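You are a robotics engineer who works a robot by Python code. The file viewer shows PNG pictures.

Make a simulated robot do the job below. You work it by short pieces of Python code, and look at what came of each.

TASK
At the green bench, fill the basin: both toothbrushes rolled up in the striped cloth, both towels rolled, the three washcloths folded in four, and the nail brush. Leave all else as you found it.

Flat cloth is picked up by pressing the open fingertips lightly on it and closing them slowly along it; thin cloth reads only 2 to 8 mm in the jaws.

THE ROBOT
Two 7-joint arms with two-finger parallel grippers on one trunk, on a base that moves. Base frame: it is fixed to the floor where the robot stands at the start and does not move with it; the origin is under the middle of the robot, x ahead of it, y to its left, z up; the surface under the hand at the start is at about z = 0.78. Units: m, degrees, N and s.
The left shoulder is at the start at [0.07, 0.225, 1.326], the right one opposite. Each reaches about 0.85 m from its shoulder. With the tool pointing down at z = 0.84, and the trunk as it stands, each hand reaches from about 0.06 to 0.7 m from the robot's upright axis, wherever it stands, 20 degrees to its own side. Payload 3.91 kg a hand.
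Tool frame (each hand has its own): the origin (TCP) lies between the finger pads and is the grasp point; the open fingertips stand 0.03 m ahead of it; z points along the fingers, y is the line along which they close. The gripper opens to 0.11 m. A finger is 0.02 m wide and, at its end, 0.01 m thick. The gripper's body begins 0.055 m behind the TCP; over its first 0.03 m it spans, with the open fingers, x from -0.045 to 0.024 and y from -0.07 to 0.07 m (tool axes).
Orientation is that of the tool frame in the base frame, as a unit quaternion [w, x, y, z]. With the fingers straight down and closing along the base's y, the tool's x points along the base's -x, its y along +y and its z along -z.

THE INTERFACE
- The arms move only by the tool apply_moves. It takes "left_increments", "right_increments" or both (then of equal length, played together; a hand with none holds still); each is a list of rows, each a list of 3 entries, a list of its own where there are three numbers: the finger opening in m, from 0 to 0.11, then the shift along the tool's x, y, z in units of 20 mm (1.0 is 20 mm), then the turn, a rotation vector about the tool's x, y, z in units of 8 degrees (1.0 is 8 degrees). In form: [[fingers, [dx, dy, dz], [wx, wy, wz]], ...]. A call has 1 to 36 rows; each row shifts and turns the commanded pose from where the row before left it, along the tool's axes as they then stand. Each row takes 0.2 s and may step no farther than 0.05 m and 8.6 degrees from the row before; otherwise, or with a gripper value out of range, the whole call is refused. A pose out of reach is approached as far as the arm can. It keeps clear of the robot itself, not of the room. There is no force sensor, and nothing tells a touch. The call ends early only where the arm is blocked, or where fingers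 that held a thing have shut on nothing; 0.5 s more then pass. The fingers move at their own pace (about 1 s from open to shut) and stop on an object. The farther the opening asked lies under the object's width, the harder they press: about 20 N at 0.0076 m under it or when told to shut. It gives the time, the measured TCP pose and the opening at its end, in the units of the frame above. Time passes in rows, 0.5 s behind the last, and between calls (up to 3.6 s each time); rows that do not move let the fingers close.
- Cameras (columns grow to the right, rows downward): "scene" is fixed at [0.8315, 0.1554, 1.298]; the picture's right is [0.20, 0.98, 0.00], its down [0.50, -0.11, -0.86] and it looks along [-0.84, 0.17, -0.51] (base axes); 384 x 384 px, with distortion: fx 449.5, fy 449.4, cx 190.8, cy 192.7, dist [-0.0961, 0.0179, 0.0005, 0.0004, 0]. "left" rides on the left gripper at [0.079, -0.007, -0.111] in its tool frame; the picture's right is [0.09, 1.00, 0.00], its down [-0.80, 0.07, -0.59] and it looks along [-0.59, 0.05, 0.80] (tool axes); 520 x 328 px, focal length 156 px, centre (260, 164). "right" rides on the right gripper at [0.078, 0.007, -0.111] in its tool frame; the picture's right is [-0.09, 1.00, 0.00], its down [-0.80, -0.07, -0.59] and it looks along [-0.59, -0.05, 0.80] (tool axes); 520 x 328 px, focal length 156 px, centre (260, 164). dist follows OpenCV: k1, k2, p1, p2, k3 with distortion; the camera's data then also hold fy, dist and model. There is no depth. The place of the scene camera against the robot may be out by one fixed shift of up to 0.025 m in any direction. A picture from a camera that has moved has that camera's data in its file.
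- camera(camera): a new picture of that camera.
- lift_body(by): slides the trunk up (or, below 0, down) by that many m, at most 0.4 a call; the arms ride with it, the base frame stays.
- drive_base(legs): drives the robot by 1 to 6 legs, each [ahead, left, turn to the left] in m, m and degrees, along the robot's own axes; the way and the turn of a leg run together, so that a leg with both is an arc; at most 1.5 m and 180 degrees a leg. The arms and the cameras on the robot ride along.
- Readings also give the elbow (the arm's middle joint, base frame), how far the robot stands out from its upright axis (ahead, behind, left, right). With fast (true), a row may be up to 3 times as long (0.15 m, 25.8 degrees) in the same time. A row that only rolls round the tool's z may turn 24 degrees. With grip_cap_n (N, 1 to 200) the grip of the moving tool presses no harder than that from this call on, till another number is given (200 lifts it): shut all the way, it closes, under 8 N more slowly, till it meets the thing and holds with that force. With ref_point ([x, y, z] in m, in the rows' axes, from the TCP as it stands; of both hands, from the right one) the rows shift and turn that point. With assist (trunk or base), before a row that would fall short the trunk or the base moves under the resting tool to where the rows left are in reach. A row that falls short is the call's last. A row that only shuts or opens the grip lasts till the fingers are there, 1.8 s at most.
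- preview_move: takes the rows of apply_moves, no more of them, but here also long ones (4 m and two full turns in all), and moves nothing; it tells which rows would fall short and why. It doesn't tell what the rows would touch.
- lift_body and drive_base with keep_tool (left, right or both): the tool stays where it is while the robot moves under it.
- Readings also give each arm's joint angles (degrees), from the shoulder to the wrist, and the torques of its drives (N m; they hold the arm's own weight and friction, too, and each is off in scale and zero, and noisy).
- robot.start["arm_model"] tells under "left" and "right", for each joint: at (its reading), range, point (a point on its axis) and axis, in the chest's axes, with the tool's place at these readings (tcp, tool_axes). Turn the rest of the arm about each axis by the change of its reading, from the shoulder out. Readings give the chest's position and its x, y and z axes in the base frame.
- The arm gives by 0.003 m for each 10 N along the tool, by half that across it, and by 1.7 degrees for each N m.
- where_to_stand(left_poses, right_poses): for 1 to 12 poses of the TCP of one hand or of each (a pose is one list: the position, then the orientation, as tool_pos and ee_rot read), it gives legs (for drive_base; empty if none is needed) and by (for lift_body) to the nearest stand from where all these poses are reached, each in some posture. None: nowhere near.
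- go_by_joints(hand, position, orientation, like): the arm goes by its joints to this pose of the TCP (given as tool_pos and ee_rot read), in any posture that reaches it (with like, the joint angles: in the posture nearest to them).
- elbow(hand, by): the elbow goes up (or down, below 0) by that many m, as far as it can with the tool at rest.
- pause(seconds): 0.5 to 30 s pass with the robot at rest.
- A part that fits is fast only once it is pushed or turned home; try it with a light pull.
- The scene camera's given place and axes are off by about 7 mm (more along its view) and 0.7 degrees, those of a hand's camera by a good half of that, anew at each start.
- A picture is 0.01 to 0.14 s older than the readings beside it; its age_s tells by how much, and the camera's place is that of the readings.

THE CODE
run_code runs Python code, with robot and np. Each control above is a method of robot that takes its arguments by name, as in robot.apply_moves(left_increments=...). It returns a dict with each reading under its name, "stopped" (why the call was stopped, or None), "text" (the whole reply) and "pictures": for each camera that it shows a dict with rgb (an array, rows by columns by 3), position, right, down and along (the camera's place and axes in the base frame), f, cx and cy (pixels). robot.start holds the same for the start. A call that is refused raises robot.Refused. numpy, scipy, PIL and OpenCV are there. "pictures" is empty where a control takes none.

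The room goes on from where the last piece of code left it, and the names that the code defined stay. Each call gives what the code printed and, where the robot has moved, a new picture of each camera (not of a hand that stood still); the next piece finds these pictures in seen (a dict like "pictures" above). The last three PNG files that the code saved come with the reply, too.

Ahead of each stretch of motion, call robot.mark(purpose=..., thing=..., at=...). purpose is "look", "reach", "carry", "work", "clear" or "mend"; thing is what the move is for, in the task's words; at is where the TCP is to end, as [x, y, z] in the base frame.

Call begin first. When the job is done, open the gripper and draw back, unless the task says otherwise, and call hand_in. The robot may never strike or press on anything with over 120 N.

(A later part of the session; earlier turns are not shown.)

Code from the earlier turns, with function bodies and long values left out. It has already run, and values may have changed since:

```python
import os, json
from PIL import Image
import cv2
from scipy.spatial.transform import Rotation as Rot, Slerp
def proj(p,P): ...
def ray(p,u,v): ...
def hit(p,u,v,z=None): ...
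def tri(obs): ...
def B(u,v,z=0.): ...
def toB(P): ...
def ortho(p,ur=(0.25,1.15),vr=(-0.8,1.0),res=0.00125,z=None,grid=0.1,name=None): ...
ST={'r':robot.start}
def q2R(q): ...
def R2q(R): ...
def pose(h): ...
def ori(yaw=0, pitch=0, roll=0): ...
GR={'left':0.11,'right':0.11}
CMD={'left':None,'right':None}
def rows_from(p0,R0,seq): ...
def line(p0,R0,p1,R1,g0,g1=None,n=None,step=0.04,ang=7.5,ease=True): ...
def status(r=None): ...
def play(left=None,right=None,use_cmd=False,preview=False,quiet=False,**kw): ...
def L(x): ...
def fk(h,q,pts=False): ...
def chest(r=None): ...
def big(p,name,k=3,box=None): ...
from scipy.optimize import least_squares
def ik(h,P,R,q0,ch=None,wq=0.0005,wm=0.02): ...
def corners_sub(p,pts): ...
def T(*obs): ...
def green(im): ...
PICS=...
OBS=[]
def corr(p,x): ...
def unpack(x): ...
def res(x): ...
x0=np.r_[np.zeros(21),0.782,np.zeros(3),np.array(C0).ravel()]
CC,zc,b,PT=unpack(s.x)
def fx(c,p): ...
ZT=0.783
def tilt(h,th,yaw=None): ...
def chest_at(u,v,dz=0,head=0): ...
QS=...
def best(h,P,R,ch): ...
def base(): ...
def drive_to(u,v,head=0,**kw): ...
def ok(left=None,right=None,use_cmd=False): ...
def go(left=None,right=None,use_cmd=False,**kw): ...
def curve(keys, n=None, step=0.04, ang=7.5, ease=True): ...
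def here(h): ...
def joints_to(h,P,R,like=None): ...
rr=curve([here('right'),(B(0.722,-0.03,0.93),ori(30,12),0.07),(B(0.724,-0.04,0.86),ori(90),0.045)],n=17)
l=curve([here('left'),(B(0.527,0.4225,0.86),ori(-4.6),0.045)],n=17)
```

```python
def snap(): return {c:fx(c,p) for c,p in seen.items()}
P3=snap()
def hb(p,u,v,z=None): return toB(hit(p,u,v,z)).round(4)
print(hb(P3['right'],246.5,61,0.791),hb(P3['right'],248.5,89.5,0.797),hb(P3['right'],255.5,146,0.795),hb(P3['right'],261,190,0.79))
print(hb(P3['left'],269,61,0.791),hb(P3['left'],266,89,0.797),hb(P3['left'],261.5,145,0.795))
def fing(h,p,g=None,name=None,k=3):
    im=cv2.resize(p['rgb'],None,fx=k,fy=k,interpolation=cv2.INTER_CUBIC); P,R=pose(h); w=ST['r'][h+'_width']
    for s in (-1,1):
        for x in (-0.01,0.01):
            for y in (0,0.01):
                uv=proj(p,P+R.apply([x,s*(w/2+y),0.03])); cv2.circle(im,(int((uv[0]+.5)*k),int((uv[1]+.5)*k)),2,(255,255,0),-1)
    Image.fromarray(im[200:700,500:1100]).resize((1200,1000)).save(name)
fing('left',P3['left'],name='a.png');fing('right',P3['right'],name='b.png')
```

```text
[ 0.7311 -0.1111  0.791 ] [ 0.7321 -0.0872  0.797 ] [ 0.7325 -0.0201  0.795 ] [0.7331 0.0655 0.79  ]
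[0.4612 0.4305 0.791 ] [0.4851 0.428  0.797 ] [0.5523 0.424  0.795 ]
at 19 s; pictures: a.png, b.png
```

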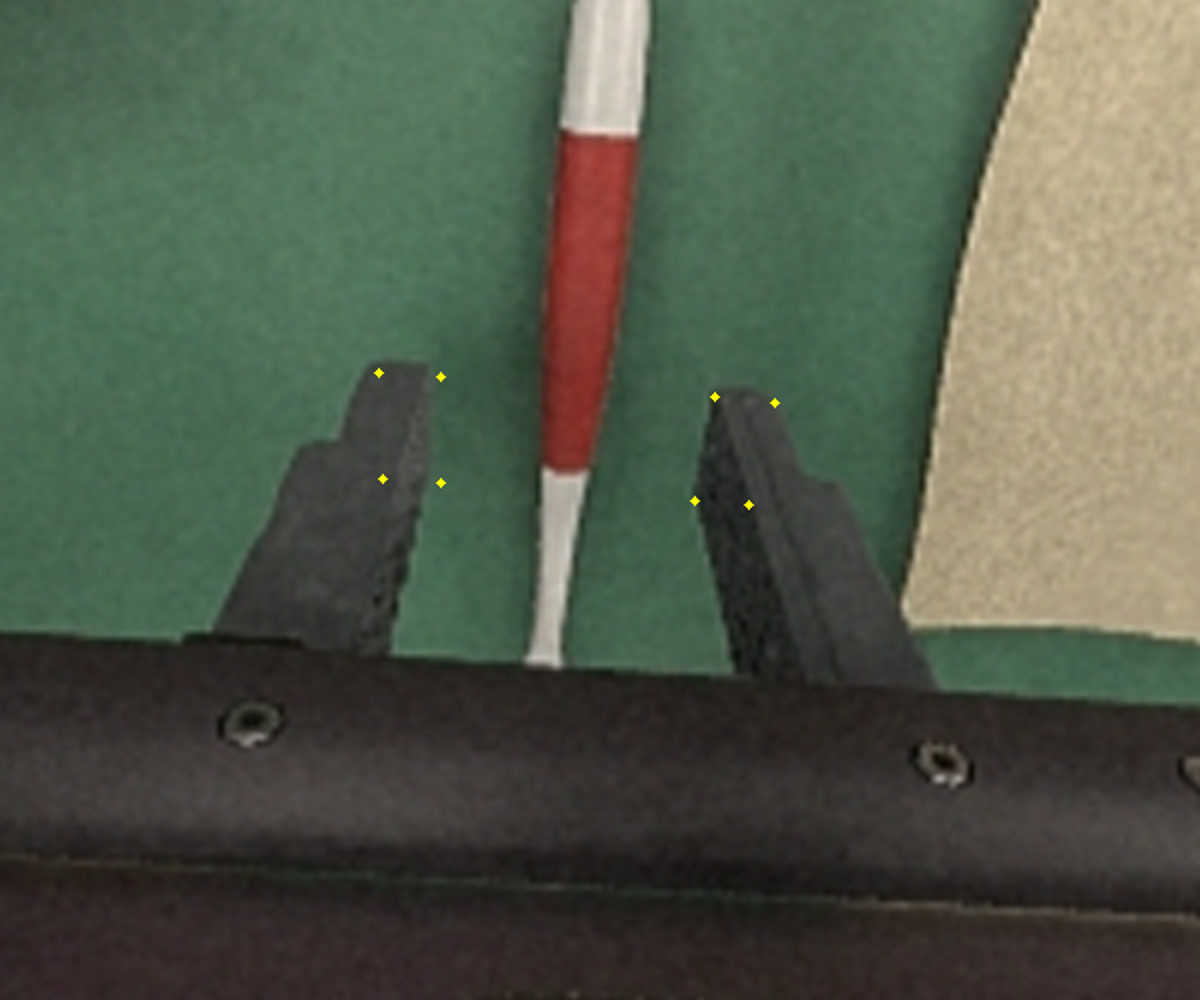

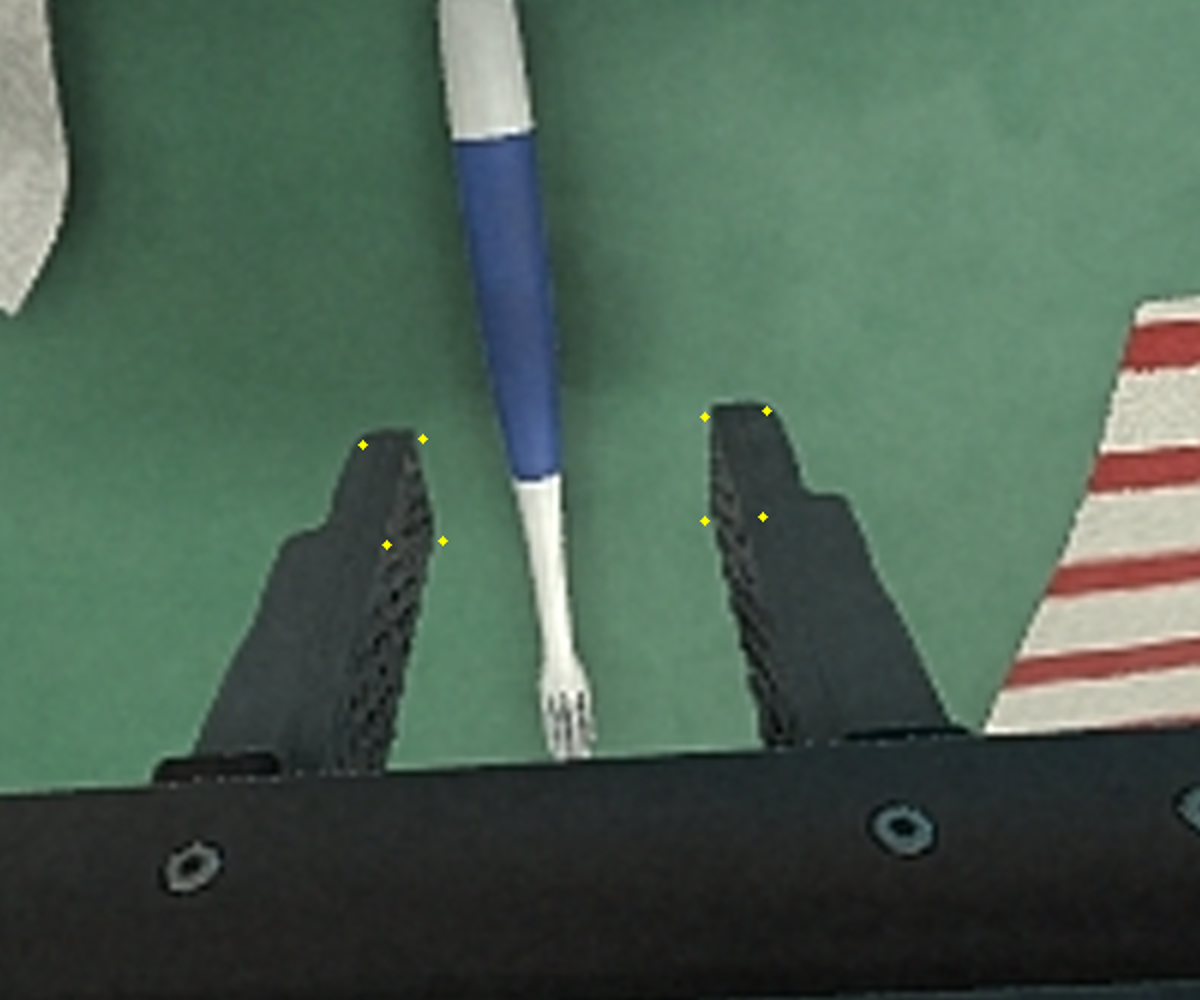

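```python
print(os.listdir('pics'))
a=ortho(P3['right'],(0.32,0.9),(-0.2,0.3),res=0.0006,grid=0.05)
b=ortho(P3['left'],(0.32,0.9),(-0.1,0.8),res=0.0006,grid=0.05)
for im,v1 in ((a,0.3),(b,0.8)):
    for u,v in PT: cv2.circle(im,(int((v1-v)/0.0006),int((0.9-u)/0.0006)),2,(255,0,255),-1)
Image.fromarray(a).save('a.png');Image.fromarray(b).save('b.png')
```

```text
['001_scene.png', '014_left.png', '014_right.json', '001_right.png', '028_right.json', '022_scene.json', '004_right.png', '024_left.png', '004_right.json', '000_scene.png', '010_right.json', '017_scene.json', '010_scene.png', '000_left.json', '014_scene.json', '006_scene.png', '028_left.png', '001_right.json', '000_left.png', '008_left.png', '022_right.png', '028_left.json', '006_left.json', '010_left.json', '017_left.json', '000_scene.json', '004_left.json', '004_left.png', '028_right.png', '024_scene.png', '006_left.png', '008_left.json', '014_scene.png', '000_right.png', '017_scene.png', '017_left.png', '001_left.png', '024_scene.json', '024_right.png', '028_scene.json', '010_left.png', '006_scene.json', '028_scene.png', '001_left.json', '014_right.png', '024_left.json', '022_left.json', '006_right.json', '014_left.json', '017_right.json', '008_scene.png', '004_scene.json', '010_scene.json', '022_scene.png', '004_scene.png', '022_left.png', '006_right.png', '024_right.json', '008_scene.json', '008_right.json', '022_right.json', '010_right.png', '001_scene.json', '000_right.json', '008_right.png', '017_right.png']
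at 19 s; pictures: a.png, b.png
```

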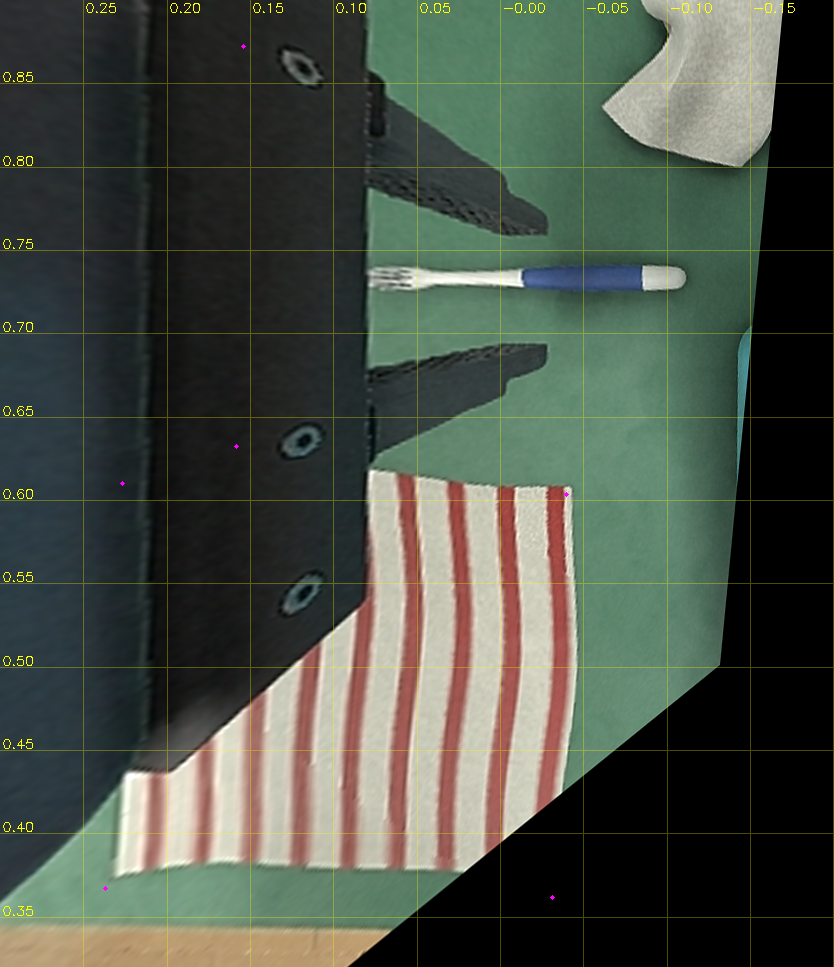

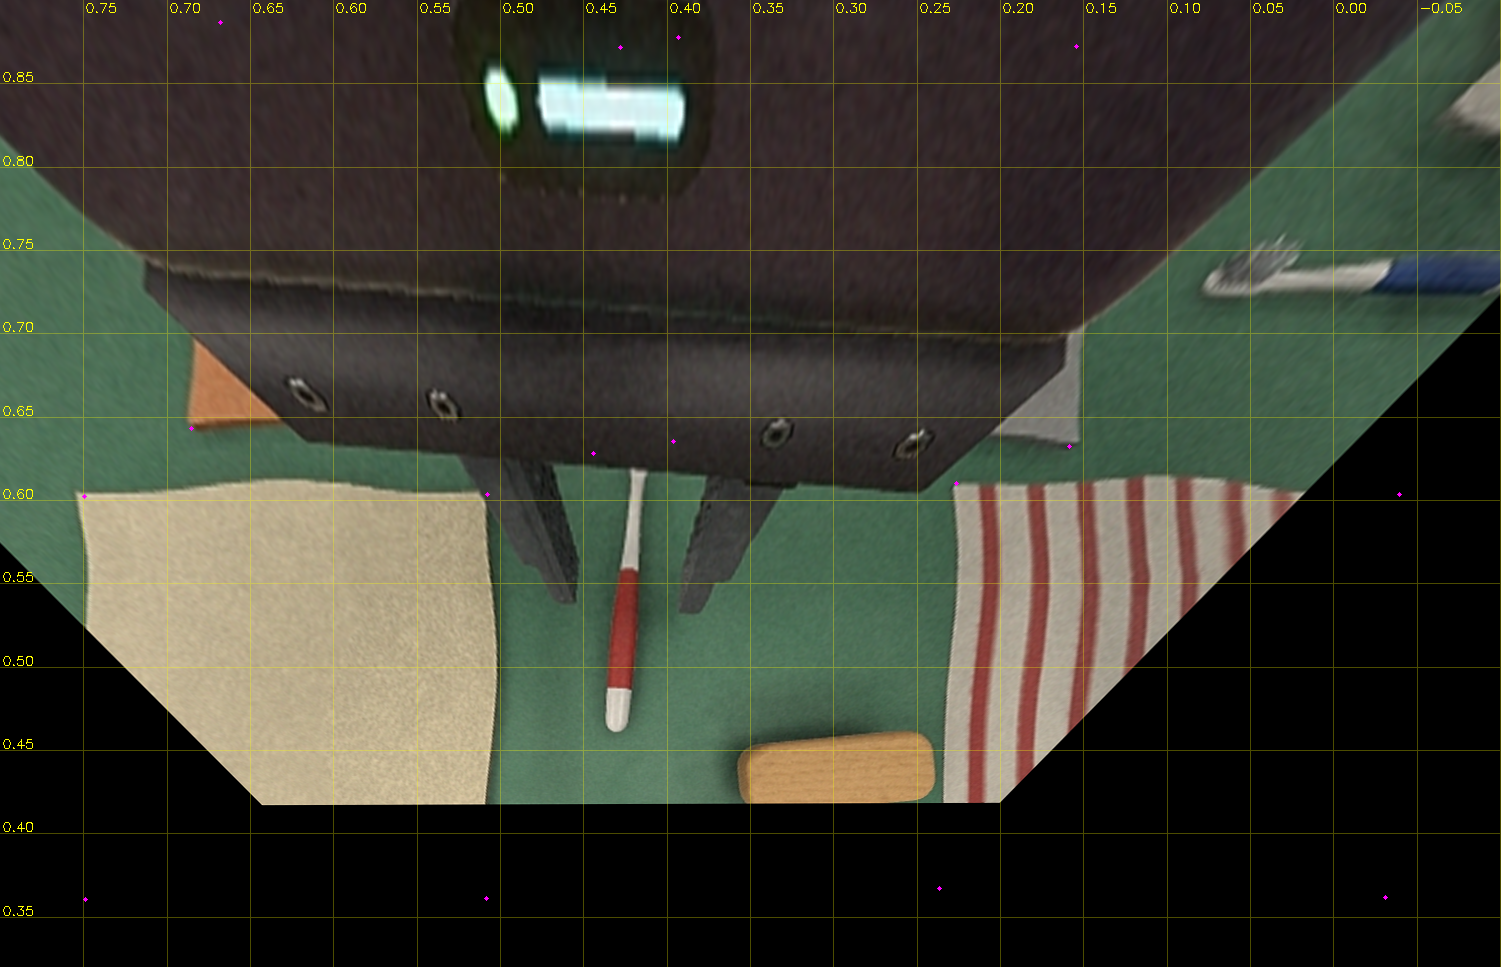

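```python
PICS+= [('right',seen['right']),('left',seen['left'])]
for pi,v1,d in ((7,0.3,{2:(572,487),1:(114,877)}),(8,0.8,{7:(76,493),6:(486,494),9:(187,428),3:(953,484),12:(1079,442)})):
    c=PICS[pi][0]
    for ci,(x,y) in d.items(): OBS.append((pi,ci,proj(P3[c],B(0.9-(y-.5)*0.0006,v1-(x-.5)*0.0006,ZT))))
FO={'left':(pose('left'),np.array([570,376.5])),'right':(pose('right'),np.array([562.5,417]))}
def res2(x):
    cc,z,b,pts=unpack(x[:-1]); out=[]
    for pi,ci,uv in OBS:
        c,p=PICS[pi]; P=B(*pts[ci],z+(0.001 if ci>3 else 0))
        if pi in (0,3): P=Rot.from_euler('z',b[2]).apply(P)+[b[0],b[1],0]
        out+=list((proj(corr(p,cc[c]),P)-uv)/0.4)
    for c,pi in (('right',7),('left',8)):
        (P,R),o=FO[c]; uv=(o+[1000,400])/6-0.5
        out+=list((proj(corr(PICS[pi][1],cc[c]),P+R.apply([0.01+x[-1],0,0.03]))-uv)/0.4)
    for c in ('left','right'): out+=list(cc[c]/np.array([0.007]*3+[0.003]*3+[0.002]))
    out+=list(cc['scene']/np.array([0.01]*3+[0.018]*3+[0.002])); out+=list(b/[0.001,0.001,0.002]); out.append((z-0.78)/0.006); out.append(x[-1]/0.0007)
    return np.array(out)
s=least_squares(res2,np.r_[x0,0],x_scale=0.01); CC,zc,b,PT=unpack(s.x[:-1])
print({k:v.round(4) for k,v in CC.items()},zc,b.round(4),s.x[-1]); print(PT.round(4)); print(np.sqrt(np.mean(s.fun[:2*len(OBS)]**2))*0.4, s.fun[2*len(OBS)-14:2*len(OBS)+4].round(1))
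print(np.sqrt(np.diag(np.linalg.inv(s.jac.T@s.jac)))[:25].round(4))
P3=snap()
print(hb(P3['right'],246.5,61,0.789),hb(P3['right'],248.5,89.5,0.795),hb(P3['right'],255.5,146,0.793),hb(P3['right'],261,190,0.788))
print(hb(P3['left'],269,61,0.789),hb(P3['left'],266,89,0.795),hb(P3['left'],261.5,145,0.793))
```

```text
{'left': array([-0.0008, -0.0023,  0.0018, -0.0009,  0.0073,  0.0032, -0.0016]), 'right': array([-0.0036, -0.0085, -0.0032,  0.0014, -0.0012,  0.0028,  0.0016]), 'scene': array([-0.005 ,  0.0022, -0.0038,  0.009 , -0.012 ,  0.0163,  0.0001])} 0.7820106742543117 [-0.0004  0.0004  0.0001] -0.000445326627654757
[[ 0.3648 -0.0314]
 [ 0.3701  0.2373]
 [ 0.6073 -0.04  ]
 [ 0.6136  0.2282]
 [ 0.3635  0.5101]
 [ 0.3627  0.7511]
 [ 0.6061  0.5098]
 [ 0.606   0.7542]
 [ 0.6308  0.4458]
 [ 0.6457  0.688 ]
 [ 0.8757  0.4296]
 [ 0.8905  0.6712]
 [ 0.6352  0.1584]
 [ 0.6383  0.398 ]
 [ 0.8778  0.156 ]
 [ 0.882   0.395 ]]
0.32302777001051985 [ 0.4  0.1  0.7  0.8 -0.8 -0.6 -0.   0.3 -1.3  0.4 -1.9  1.   2.6 -2.
 -0.8 -0.1  0.1 -0.1]
[0.0019 0.001  0.0012 0.0004 0.0007 0.001  0.0018 0.0019 0.0016 0.0009
 0.0005 0.0006 0.0012 0.0018 0.0041 0.0048 0.0031 0.004  0.0031 0.0022
 0.002  0.001  0.0005 0.0005 0.0009]
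[ 0.7314 -0.1084  0.789 ] [ 0.7323 -0.0842  0.795 ] [ 0.7326 -0.0162  0.793 ] [0.7331 0.0705 0.788 ]
[0.4639 0.4319 0.789 ] [0.488  0.4294 0.795 ] [0.5557 0.4254 0.793 ]
at 19 s; pictures: none, as the robot has not moved
```

```python
ZT=0.782
def hold(k,n,g=None): return [(k[0],k[1],k[2] if g is None else g)]*n
l=curve([here('left'),(B(0.531,0.427,0.8135),ori(-3.8),0.04)],n=5); l+=hold(l[-1],1)+hold(l[-1],5,0.006)
rr=curve([here('right'),(B(0.7325,-0.04,0.8135),ori(89.5),0.04)],n=5); rr+=hold(rr[-1],1)+hold(rr[-1],5,0.006)
go(l,rr)
```

```text
left uvz [0.5314 0.4267 0.8131] z-axis [ 0.  0. -1.] y-axis [0.06 1.   0.  ] w 0.0143 j [50.1, 66.5, -88.4, 95.2, -55.1, -18.0, 109.6]
right uvz [ 0.7329 -0.04    0.8132] z-axis [-0. -0. -1.] y-axis [-1.  0.  0.] w 0.0143 j [32.4, -1.9, -12.3, 49.0, -29.0, -79.8, -50.0]
t 22.0 base uv [0.152 0.08 ] head -0.4 chest z 1.325 stopped None
at 22 s; pictures: scene, right, left
```

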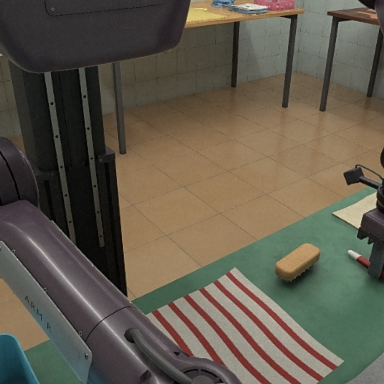

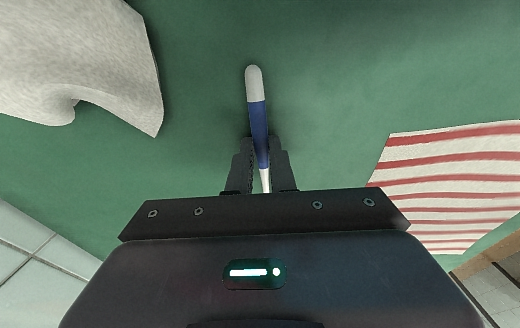

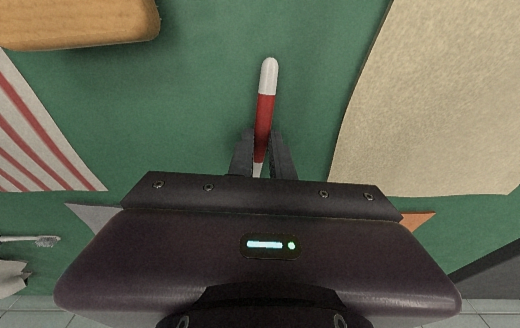

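```python
robot.mark(purpose='carry',thing='blue toothbrush onto the striped cloth',at=L(B(0.548,0.07,0.816)))
g=0.006
rr=curve([here('right'),(B(0.725,-0.036,0.845),ori(90),g),(B(0.64,0.02,0.862),ori(90),g),(B(0.553,0.067,0.845),ori(90),g),(B(0.549,0.07,0.8155),ori(90),g)],n=16)
l=curve([here('left'),(B(0.531,0.425,0.86),ori(-8),g),(B(0.521,0.31,0.885),ori(-90),g)],n=18)
rr+=hold(rr[-1],1)+hold(rr[-1],3,0.028)
go(l,rr)
```

```text
left uvz [0.5201 0.3103 0.8851] z-axis [ 0. -0. -1.] y-axis [ 1. -0.  0.] w 0.0143 j [63.5, 58.5, -94.1, 111.7, -69.1, -22.5, 49.7]
right uvz [0.5495 0.0712 0.8154] z-axis [-0. -0. -1.] y-axis [-1.    0.01  0.  ] w 0.0284 j [3.5, -1.9, -28.7, 85.9, -31.1, -89.8, -30.1]
t 26.1 base uv [0.152 0.08 ] head -0.4 chest z 1.3249 stopped None
at 26 s; pictures: scene, right, left
```

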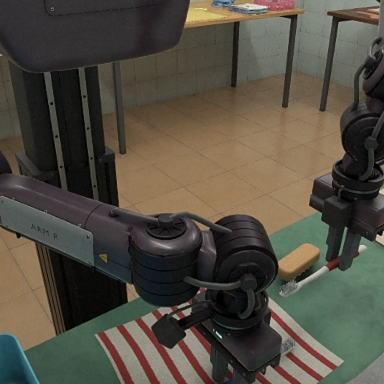

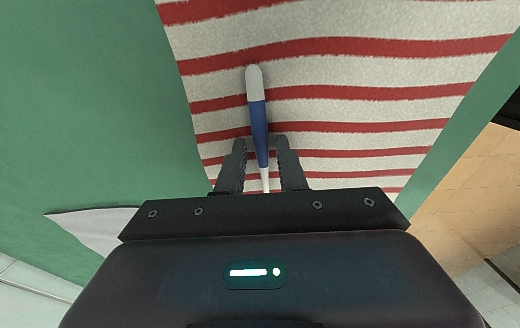

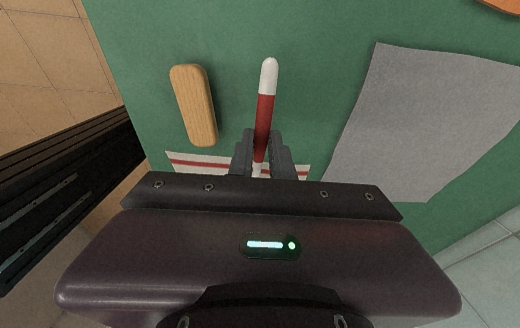

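```python
robot.mark(purpose='carry',thing='red toothbrush onto the striped cloth',at=L(B(0.522,0.12,0.816)))
rr=curve([here('right'),(B(0.55,0.066,0.85),ori(90),0.028),(B(0.58,-0.025,0.875),ori(90),0.03)],n=8)
l=hold(here('left'),3)+curve([here('left'),(B(0.521,0.2,0.875),ori(-90),g),(B(0.522,0.125,0.85),ori(-90),g),(B(0.522,0.12,0.8155),ori(-90),g)],n=13)
l+=hold(l[-1],1)+hold(l[-1],3,0.022)
go(l,rr)
```

```text
left uvz [0.5222 0.1198 0.8143] z-axis [ 0.  0. -1.] y-axis [ 1. -0.  0.] w 0.0224 j [60.0, 20.7, -100.5, 89.0, -67.6, -27.8, 65.8]
right uvz [ 0.5796 -0.0259  0.8742] z-axis [ 0.    0.01 -1.  ] y-axis [-1. -0. -0.] w 0.0284 j [-0.4, -6.8, -7.5, 98.3, -37.4, -100.6, -46.1]
t 30.4 base uv [0.152 0.08 ] head -0.4 chest z 1.3252 stopped None
at 30 s; pictures: scene, right, left
```

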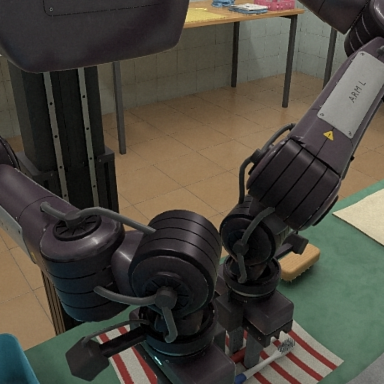

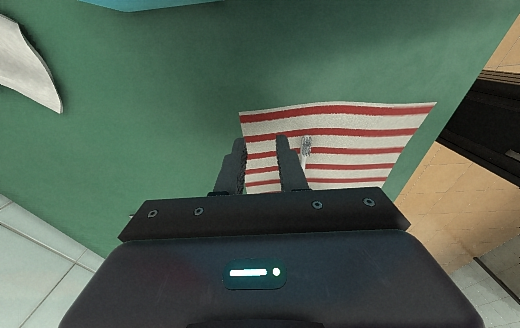

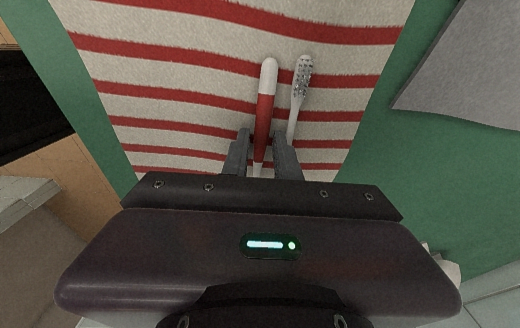

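```python
P4=snap()
print(hb(P4['left'],379,80),hb(P4['left'],359,128),hb(P4['right'],243,135),hb(P4['right'],246,175))
robot.mark(purpose='reach',thing='far edge of the striped cloth',at=L(B(0.591,0.168,0.811)))
l=curve([here('left'),(B(0.523,0.121,0.845),ori(-90),0.022),(B(0.56,0.15,0.858),ori(-90),0.028),(B(0.590,0.167,0.84),ori(-90),0.032),(B(0.591,0.168,0.822),ori(-90),0.032)],n=9)
rr=hold(here('right'),3)+curve([here('right'),(B(0.586,0.015,0.845),ori(90),0.032),(B(0.587,0.02,0.822),ori(90),0.032)],n=6)
l+=line(*l[-1][:2],B(0.591,0.168,0.8105),ori(-90),0.032,n=3); rr+=line(*rr[-1][:2],B(0.587,0.02,0.8105),ori(90),0.032,n=3)
r=go(l,rr); print(r['left_joint torques'],r['right_joint torques'])
```

```text
[0.6141 0.1797 0.782 ] [0.6169 0.1379 0.782 ] [ 0.6065 -0.0067  0.782 ] [0.613  0.0679 0.782 ]
left uvz [0.5911 0.1679 0.8121] z-axis [ 0. -0. -1.] y-axis [1. 0. 0.] w 0.0316 j [63.0, 24.5, -99.4, 80.2, -64.7, -20.7, 53.7]
right uvz [0.5872 0.0201 0.8112] z-axis [ 0. -0. -1.] y-axis [-1. -0. -0.] w 0.0313 j [5.8, -1.1, -20.4, 83.4, -32.8, -88.6, -37.3]
t 33.9 base uv [0.152 0.08 ] head -0.4 chest z 1.3246 stopped None
[13.43, 0.95, 4.94, 1.77, -0.26, -0.07, 0.0] [9.67, -3.48, 0.77, 8.18, 0.02, -0.07, -0.02]
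at 34 s; pictures: scene, right, left
```

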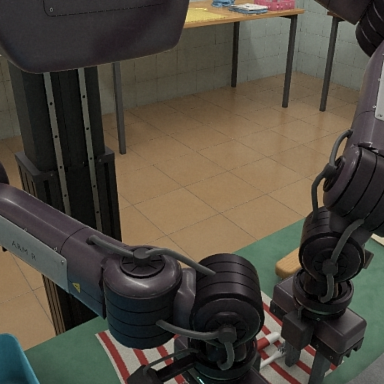

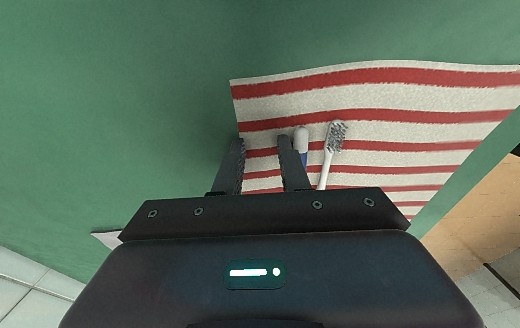

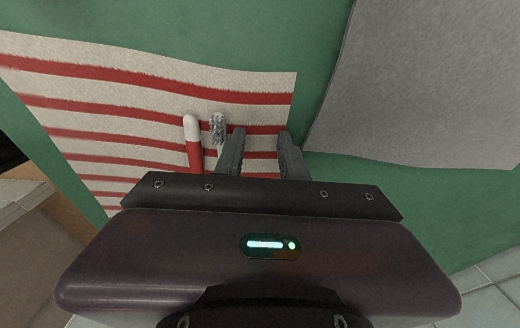

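```python
def zoom2(name='z.png',box=(160,60,380,200),k=4):
    ims=[np.array(Image.fromarray(seen[c]['rgb']).crop(box).resize(((box[2]-box[0])*k,(box[3]-box[1])*k),Image.LANCZOS)) for c in ('left','right')]
    im=np.hstack(ims); im=(255*(im/255.)**0.75).astype(np.uint8); Image.fromarray(im).save(name)
zoom2()
```

```text
at 34 s; pictures: z.png
```

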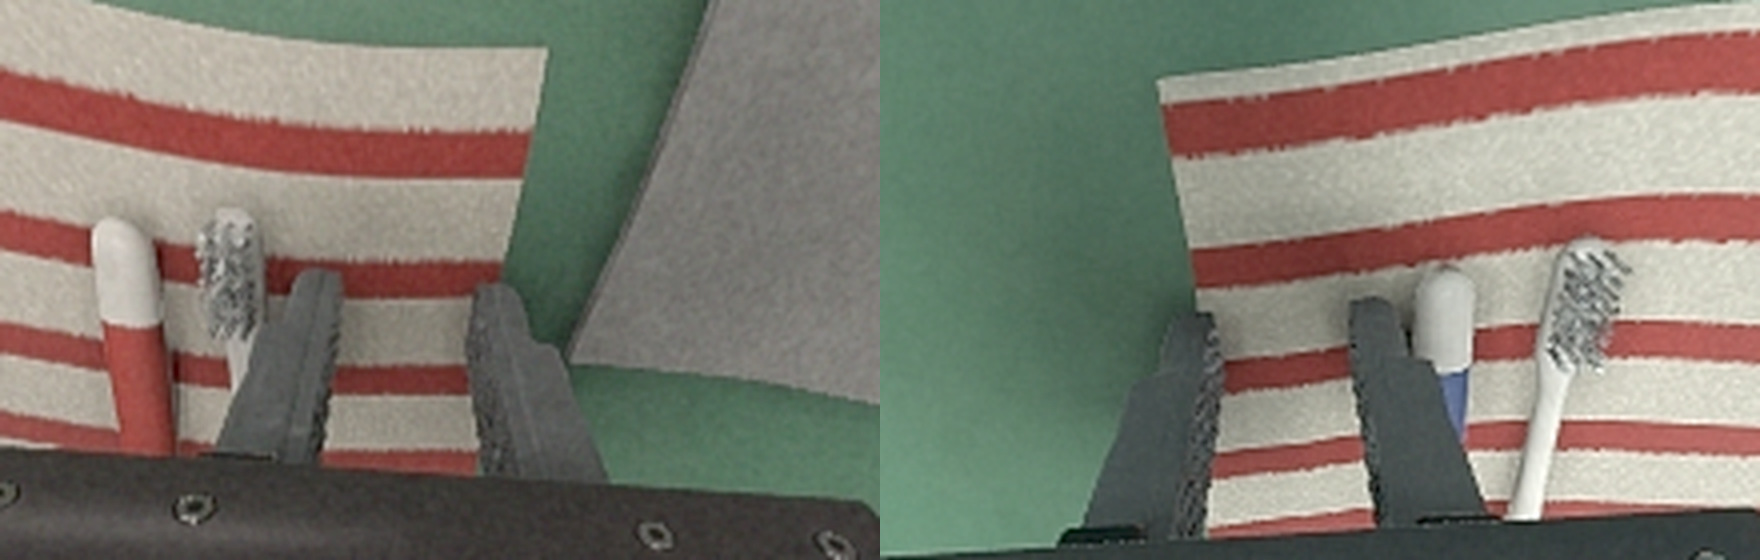

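```python
robot.mark(purpose='work',thing='pinch the edge of the striped cloth',at=L(B(0.591,0.168,0.81)))
def closing(P,R,g0,g1=0.0,st=0.0045,tail=2):
    n=int(np.ceil(abs(g0-g1)/st)); return [(P,R,g0+(g1-g0)*(i+1)/n) for i in range(n)]+[(P,R,g1)]*tail
l=[(B(0.591,0.168,0.810),ori(-90),0.032)]; l+=closing(*l[0])
rr=[(B(0.587,0.02,0.8092),ori(90),0.032)]; rr+=closing(*rr[0])
r=go(l,rr,use_cmd=True); print(r['left_joint torques'],r['right_joint torques'])
```

```text
left uvz [0.5914 0.1675 0.8121] z-axis [ 0.  0. -1.] y-axis [ 1. -0.  0.] w 0.0022 j [63.0, 24.3, -99.4, 79.9, -64.8, -20.6, 53.5]
right uvz [0.5878 0.0202 0.8111] z-axis [ 0. -0. -1.] y-axis [-1.  0. -0.] w 0.0057 j [5.8, -1.2, -20.3, 83.3, -32.8, -88.5, -37.4]
t 42.2 base uv [0.152 0.08 ] head -0.4 chest z 1.3245 stopped None
[13.2, 0.28, 4.89, 2.34, -0.23, 0.09, -0.01] [9.52, -3.09, 0.63, 7.21, 0.01, 0.02, 0.0]
at 42 s; pictures: scene, right, left
```

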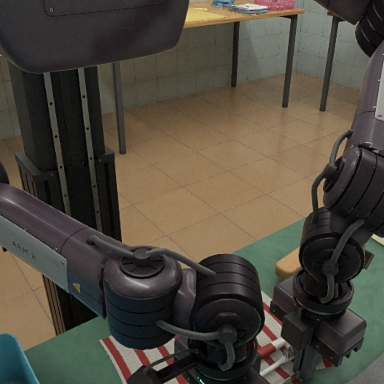

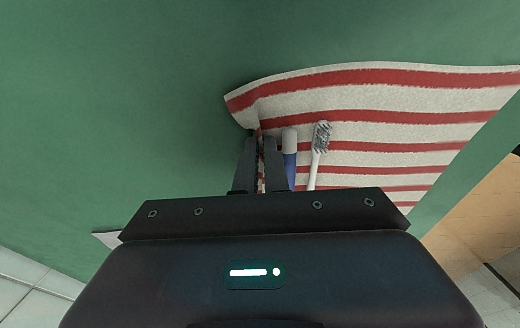

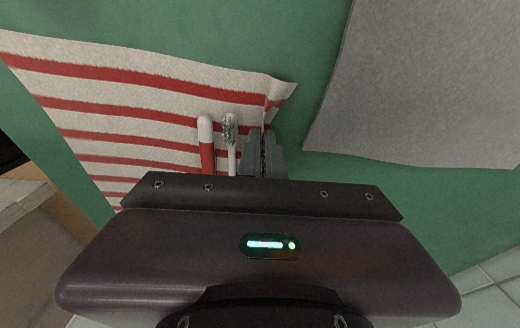

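```python
zoom2()
```

```text
at 42 s; pictures: z.png
```

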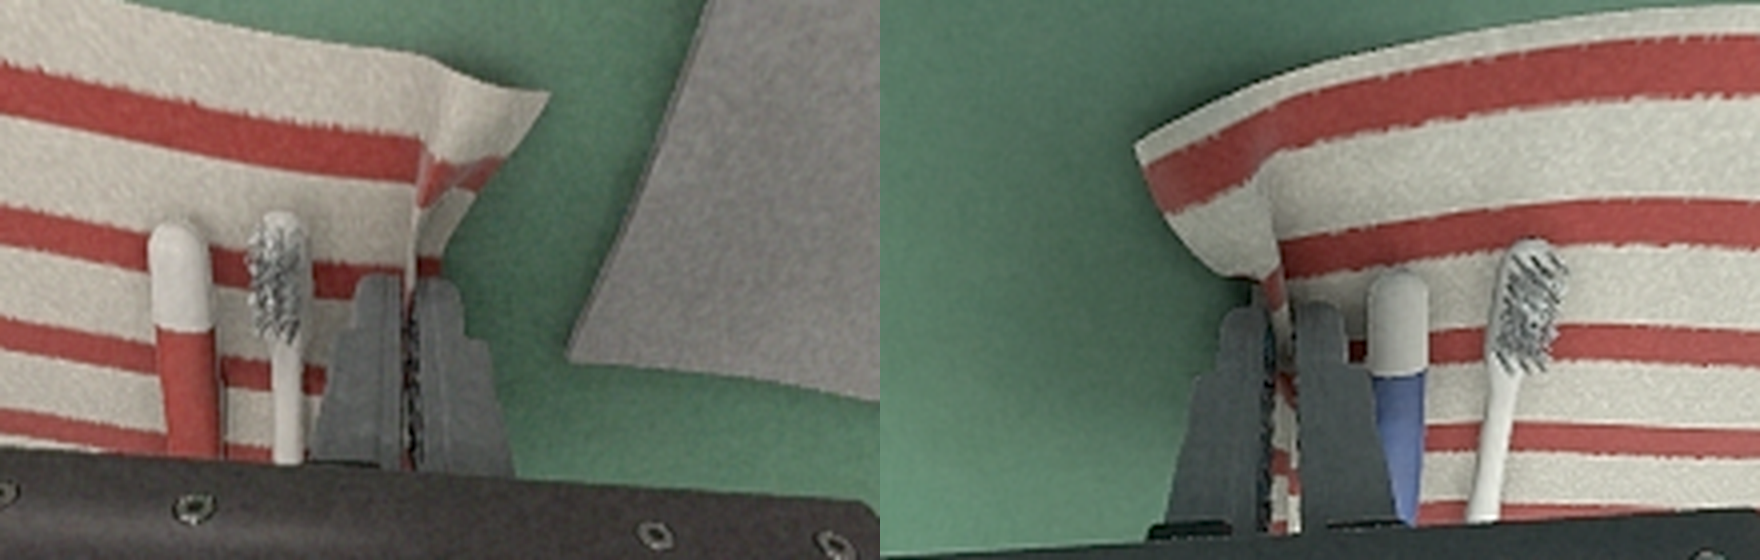

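```python
def tipk(h,u,v,z,th,g,yaw=None):
    R=tilt(h,th,yaw); return (B(u,v,z)-R.apply([0,0,0.03]),R,g)
def cmd(h): return (*(CMD[h] or pose(h)),GR[h])
VL,VR=0.168,0.02
robot.mark(purpose='work',thing='fold the striped cloth over the toothbrushes',at=L(B(0.5,0.168,0.825)))
ks=[(0.581,0.805,3),(0.562,0.828,12),(0.545,0.832,20)]
l=curve([cmd('left')]+[tipk('left',u+0.002,VL,z,t,0) for u,z,t in ks],n=9)
rr=curve([cmd('right')]+[tipk('right',u-0.002,VR,z,t,0) for u,z,t in ks],n=9)
r=go(l,rr,use_cmd=True)
```

```text
left uvz [0.5359 0.1678 0.861 ] z-axis [ 0.34  0.   -0.94] y-axis [0.94 0.   0.34] w 0.0022 j [63.5, 34.5, -104.6, 109.7, -59.2, -49.3, 66.8]
right uvz [0.5329 0.0199 0.8606] z-axis [ 0.34 -0.   -0.94] y-axis [-0.94  0.   -0.34] w 0.0054 j [3.1, 24.9, -46.6, 110.0, -22.2, -79.8, -17.2]
t 44.6 base uv [0.152 0.08 ] head -0.4 chest z 1.3253 stopped None
at 45 s; pictures: scene, right, left
```

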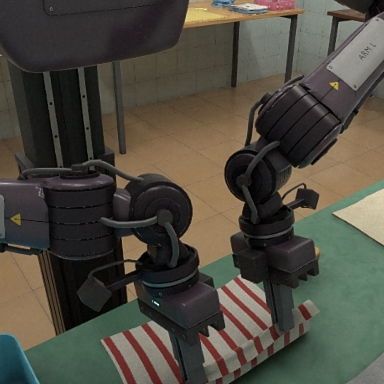

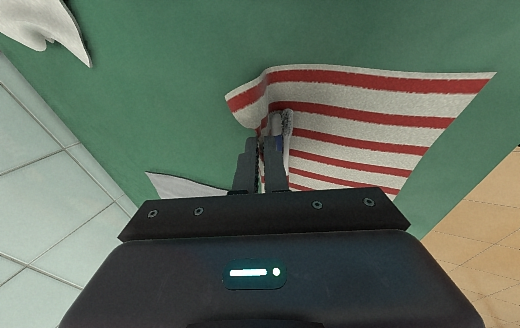

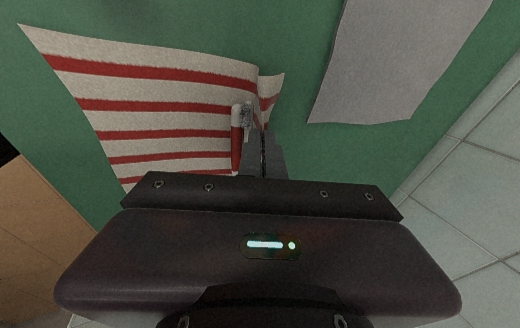

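```python
zoom2()
```

```text
at 45 s; pictures: z.png
```

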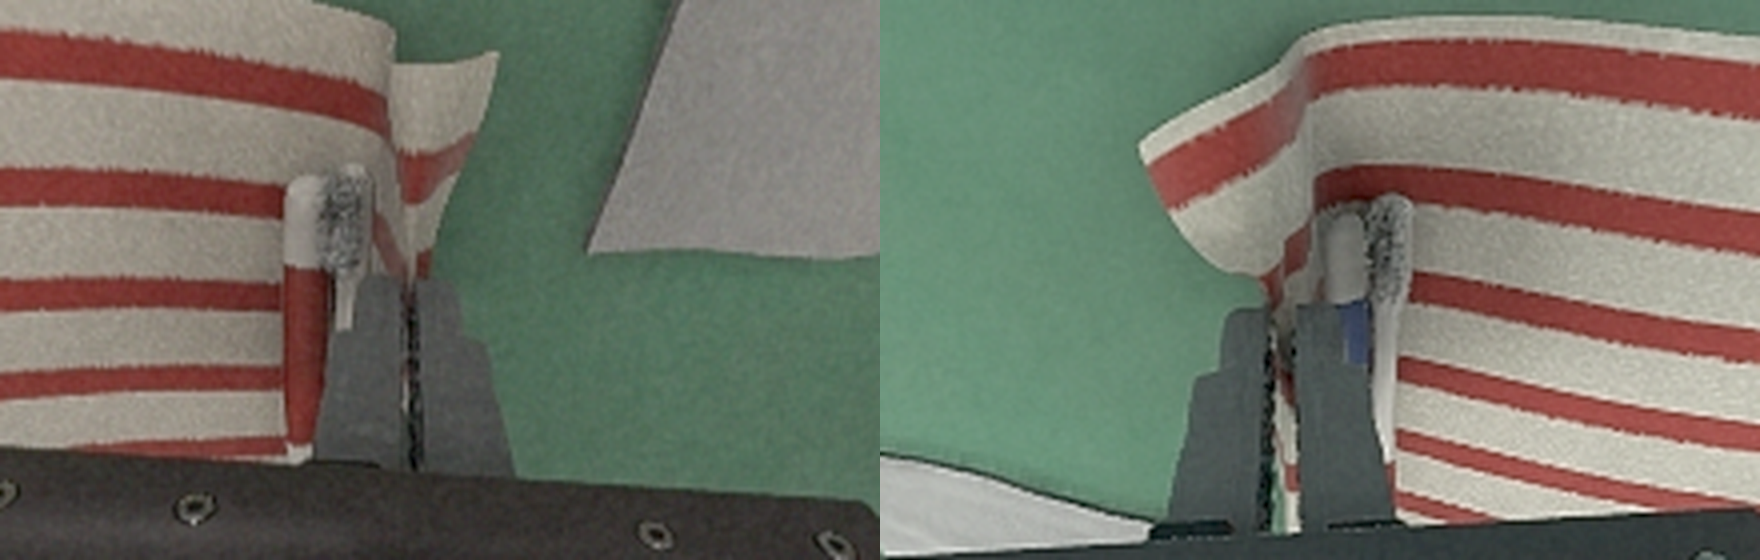

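```python
P5=snap()
print('left: red',hb(P5['left'],236,105,0.79),hb(P5['left'],236,165,0.79),'blue head',hb(P5['left'],247,102,0.79),'corner',hb(P5['left'],18,24))
print('right: blue',hb(P5['right'],276,114,0.79),'red head',hb(P5['right'],288,110,0.79),hb(P5['right'],286.5,170,0.79),'corner',hb(P5['right'],496,72))
big(seen['scene'],'s.png',k=5,box=(80,230,384,384))
```

```text
left: red [0.5298 0.1879 0.79  ] [0.5294 0.1052 0.79  ] blue head [0.5423 0.191  0.79  ] corner [0.3882 0.239  0.782 ]
right: blue [0.5381 0.0032 0.79  ] red head [ 0.5244 -0.0016  0.79  ] [0.5255 0.0826 0.79  ] corner [ 0.3775 -0.029   0.782 ]
at 45 s; pictures: s.png
```

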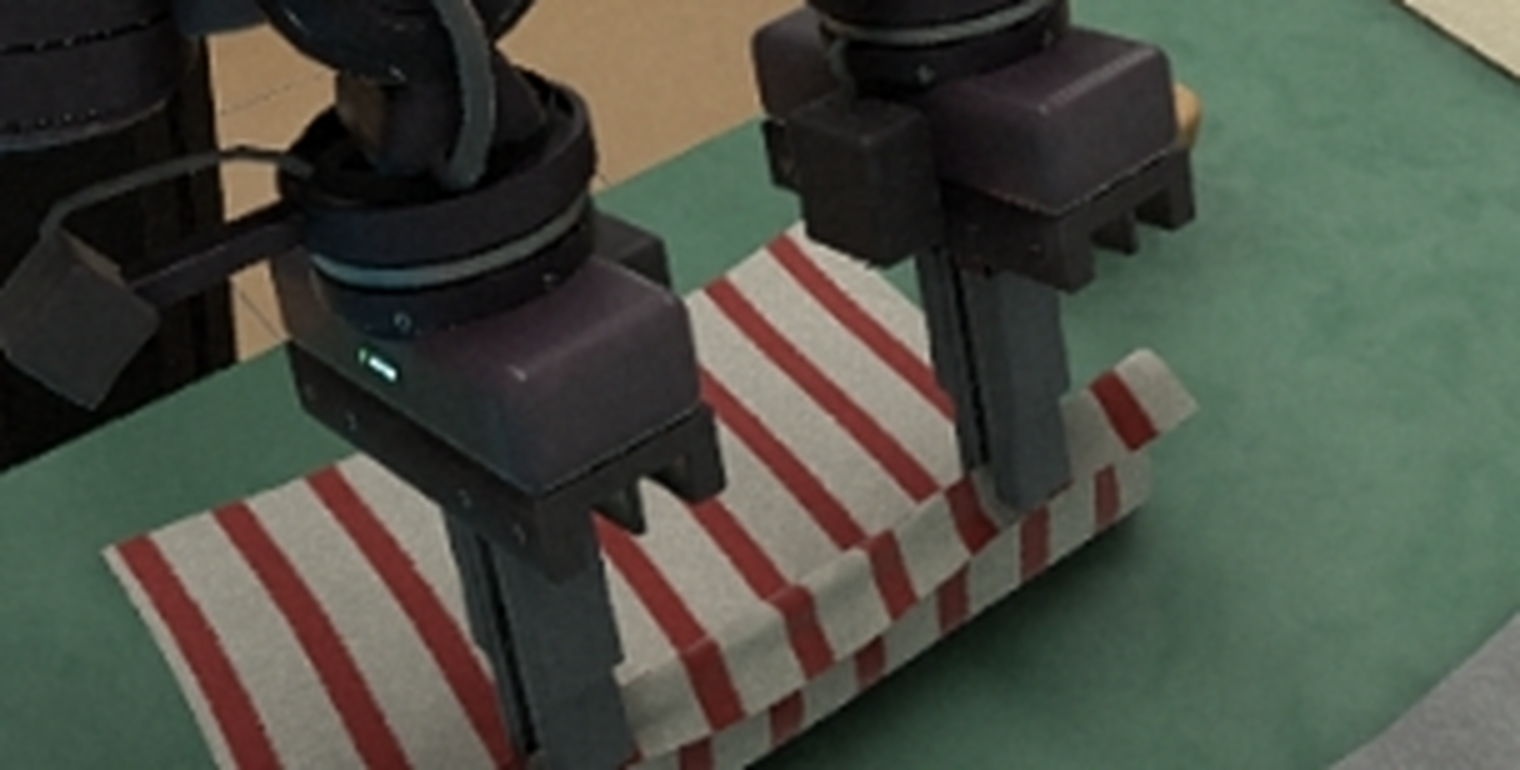

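```python
ks=[(0.526,0.822,30),(0.512,0.805,40),(0.508,0.798,42)]
def both(fn): return fn('left',VL,+0.002),fn('right',VR,-0.002)
def f(h,v,du):
    s=curve([cmd(h)]+[tipk(h,u+du,v,z,t,0) for u,z,t in ks],n=7)
    s+=hold(s[-1],1)+hold(s[-1],3,0.02)
    s+=curve([s[-1],tipk(h,0.492+du,v,0.818,38,0.022),tipk(h,0.51+du,v,0.84,10,0.05)],n=7)
    return s
r=go(*both(f),use_cmd=True)
```

```text
left uvz [0.5066 0.1684 0.8698] z-axis [ 0.17  0.   -0.98] y-axis [0.98 0.   0.17] w 0.0502 j [43.6, 34.9, -77.5, 109.0, -81.0, -49.5, 65.1]
right uvz [0.5028 0.0197 0.8696] z-axis [ 0.17 -0.   -0.98] y-axis [-0.98  0.   -0.17] w 0.0505 j [-8.6, 14.3, -35.5, 113.0, -13.4, -89.6, -39.1]
t 49.4 base uv [0.152 0.08 ] head -0.4 chest z 1.3249 stopped None
at 49 s; pictures: scene, right, left
```

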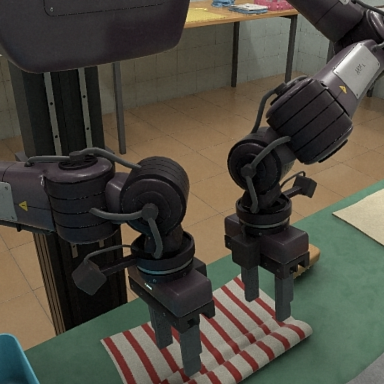

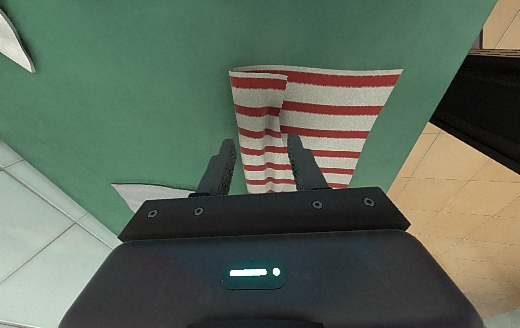

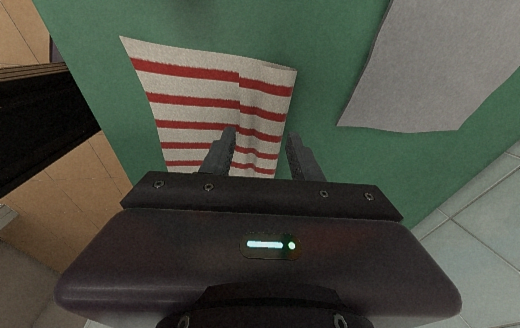

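```python
zoom2(); big(seen['scene'],'s.png',k=5,box=(80,230,384,384))
```

```text
at 49 s; pictures: z.png, s.png
```

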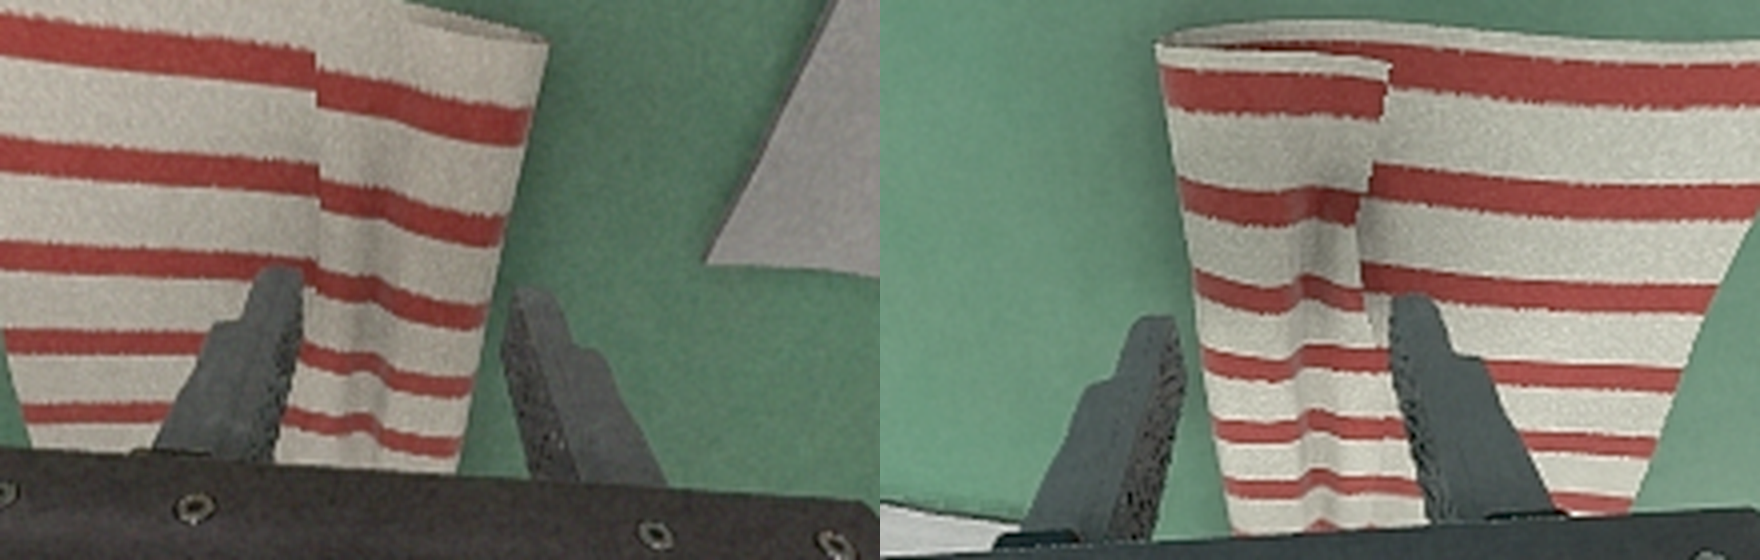

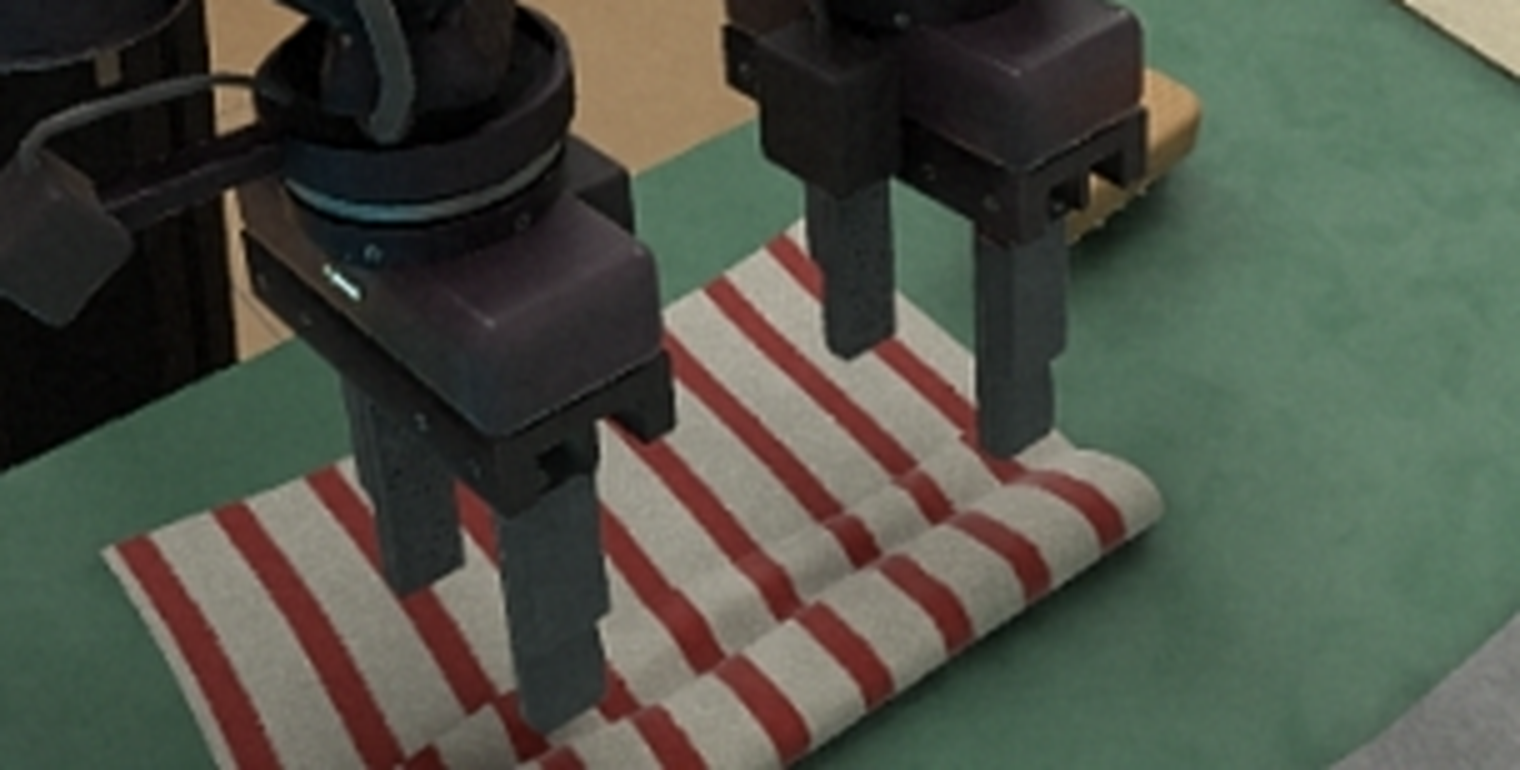

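```python
P6=snap()
def pair(P,ur,vr,z=None,res=0.0005,grid=0.02,name='o.png',cams=('left','right')):
    ims=[ortho(P[c],ur,vr,res=res,z=z,grid=grid) for c in cams]
    im=np.hstack(ims) if ims[0].shape[1]<900 else np.vstack(ims)
    Image.fromarray((255*(im/255.)**0.85).astype(np.uint8)).save(name)
pair(P6,(0.36,0.6),(-0.07,0.27),z=0.786,res=0.0004)
```

```text
at 49 s; pictures: o.png
```

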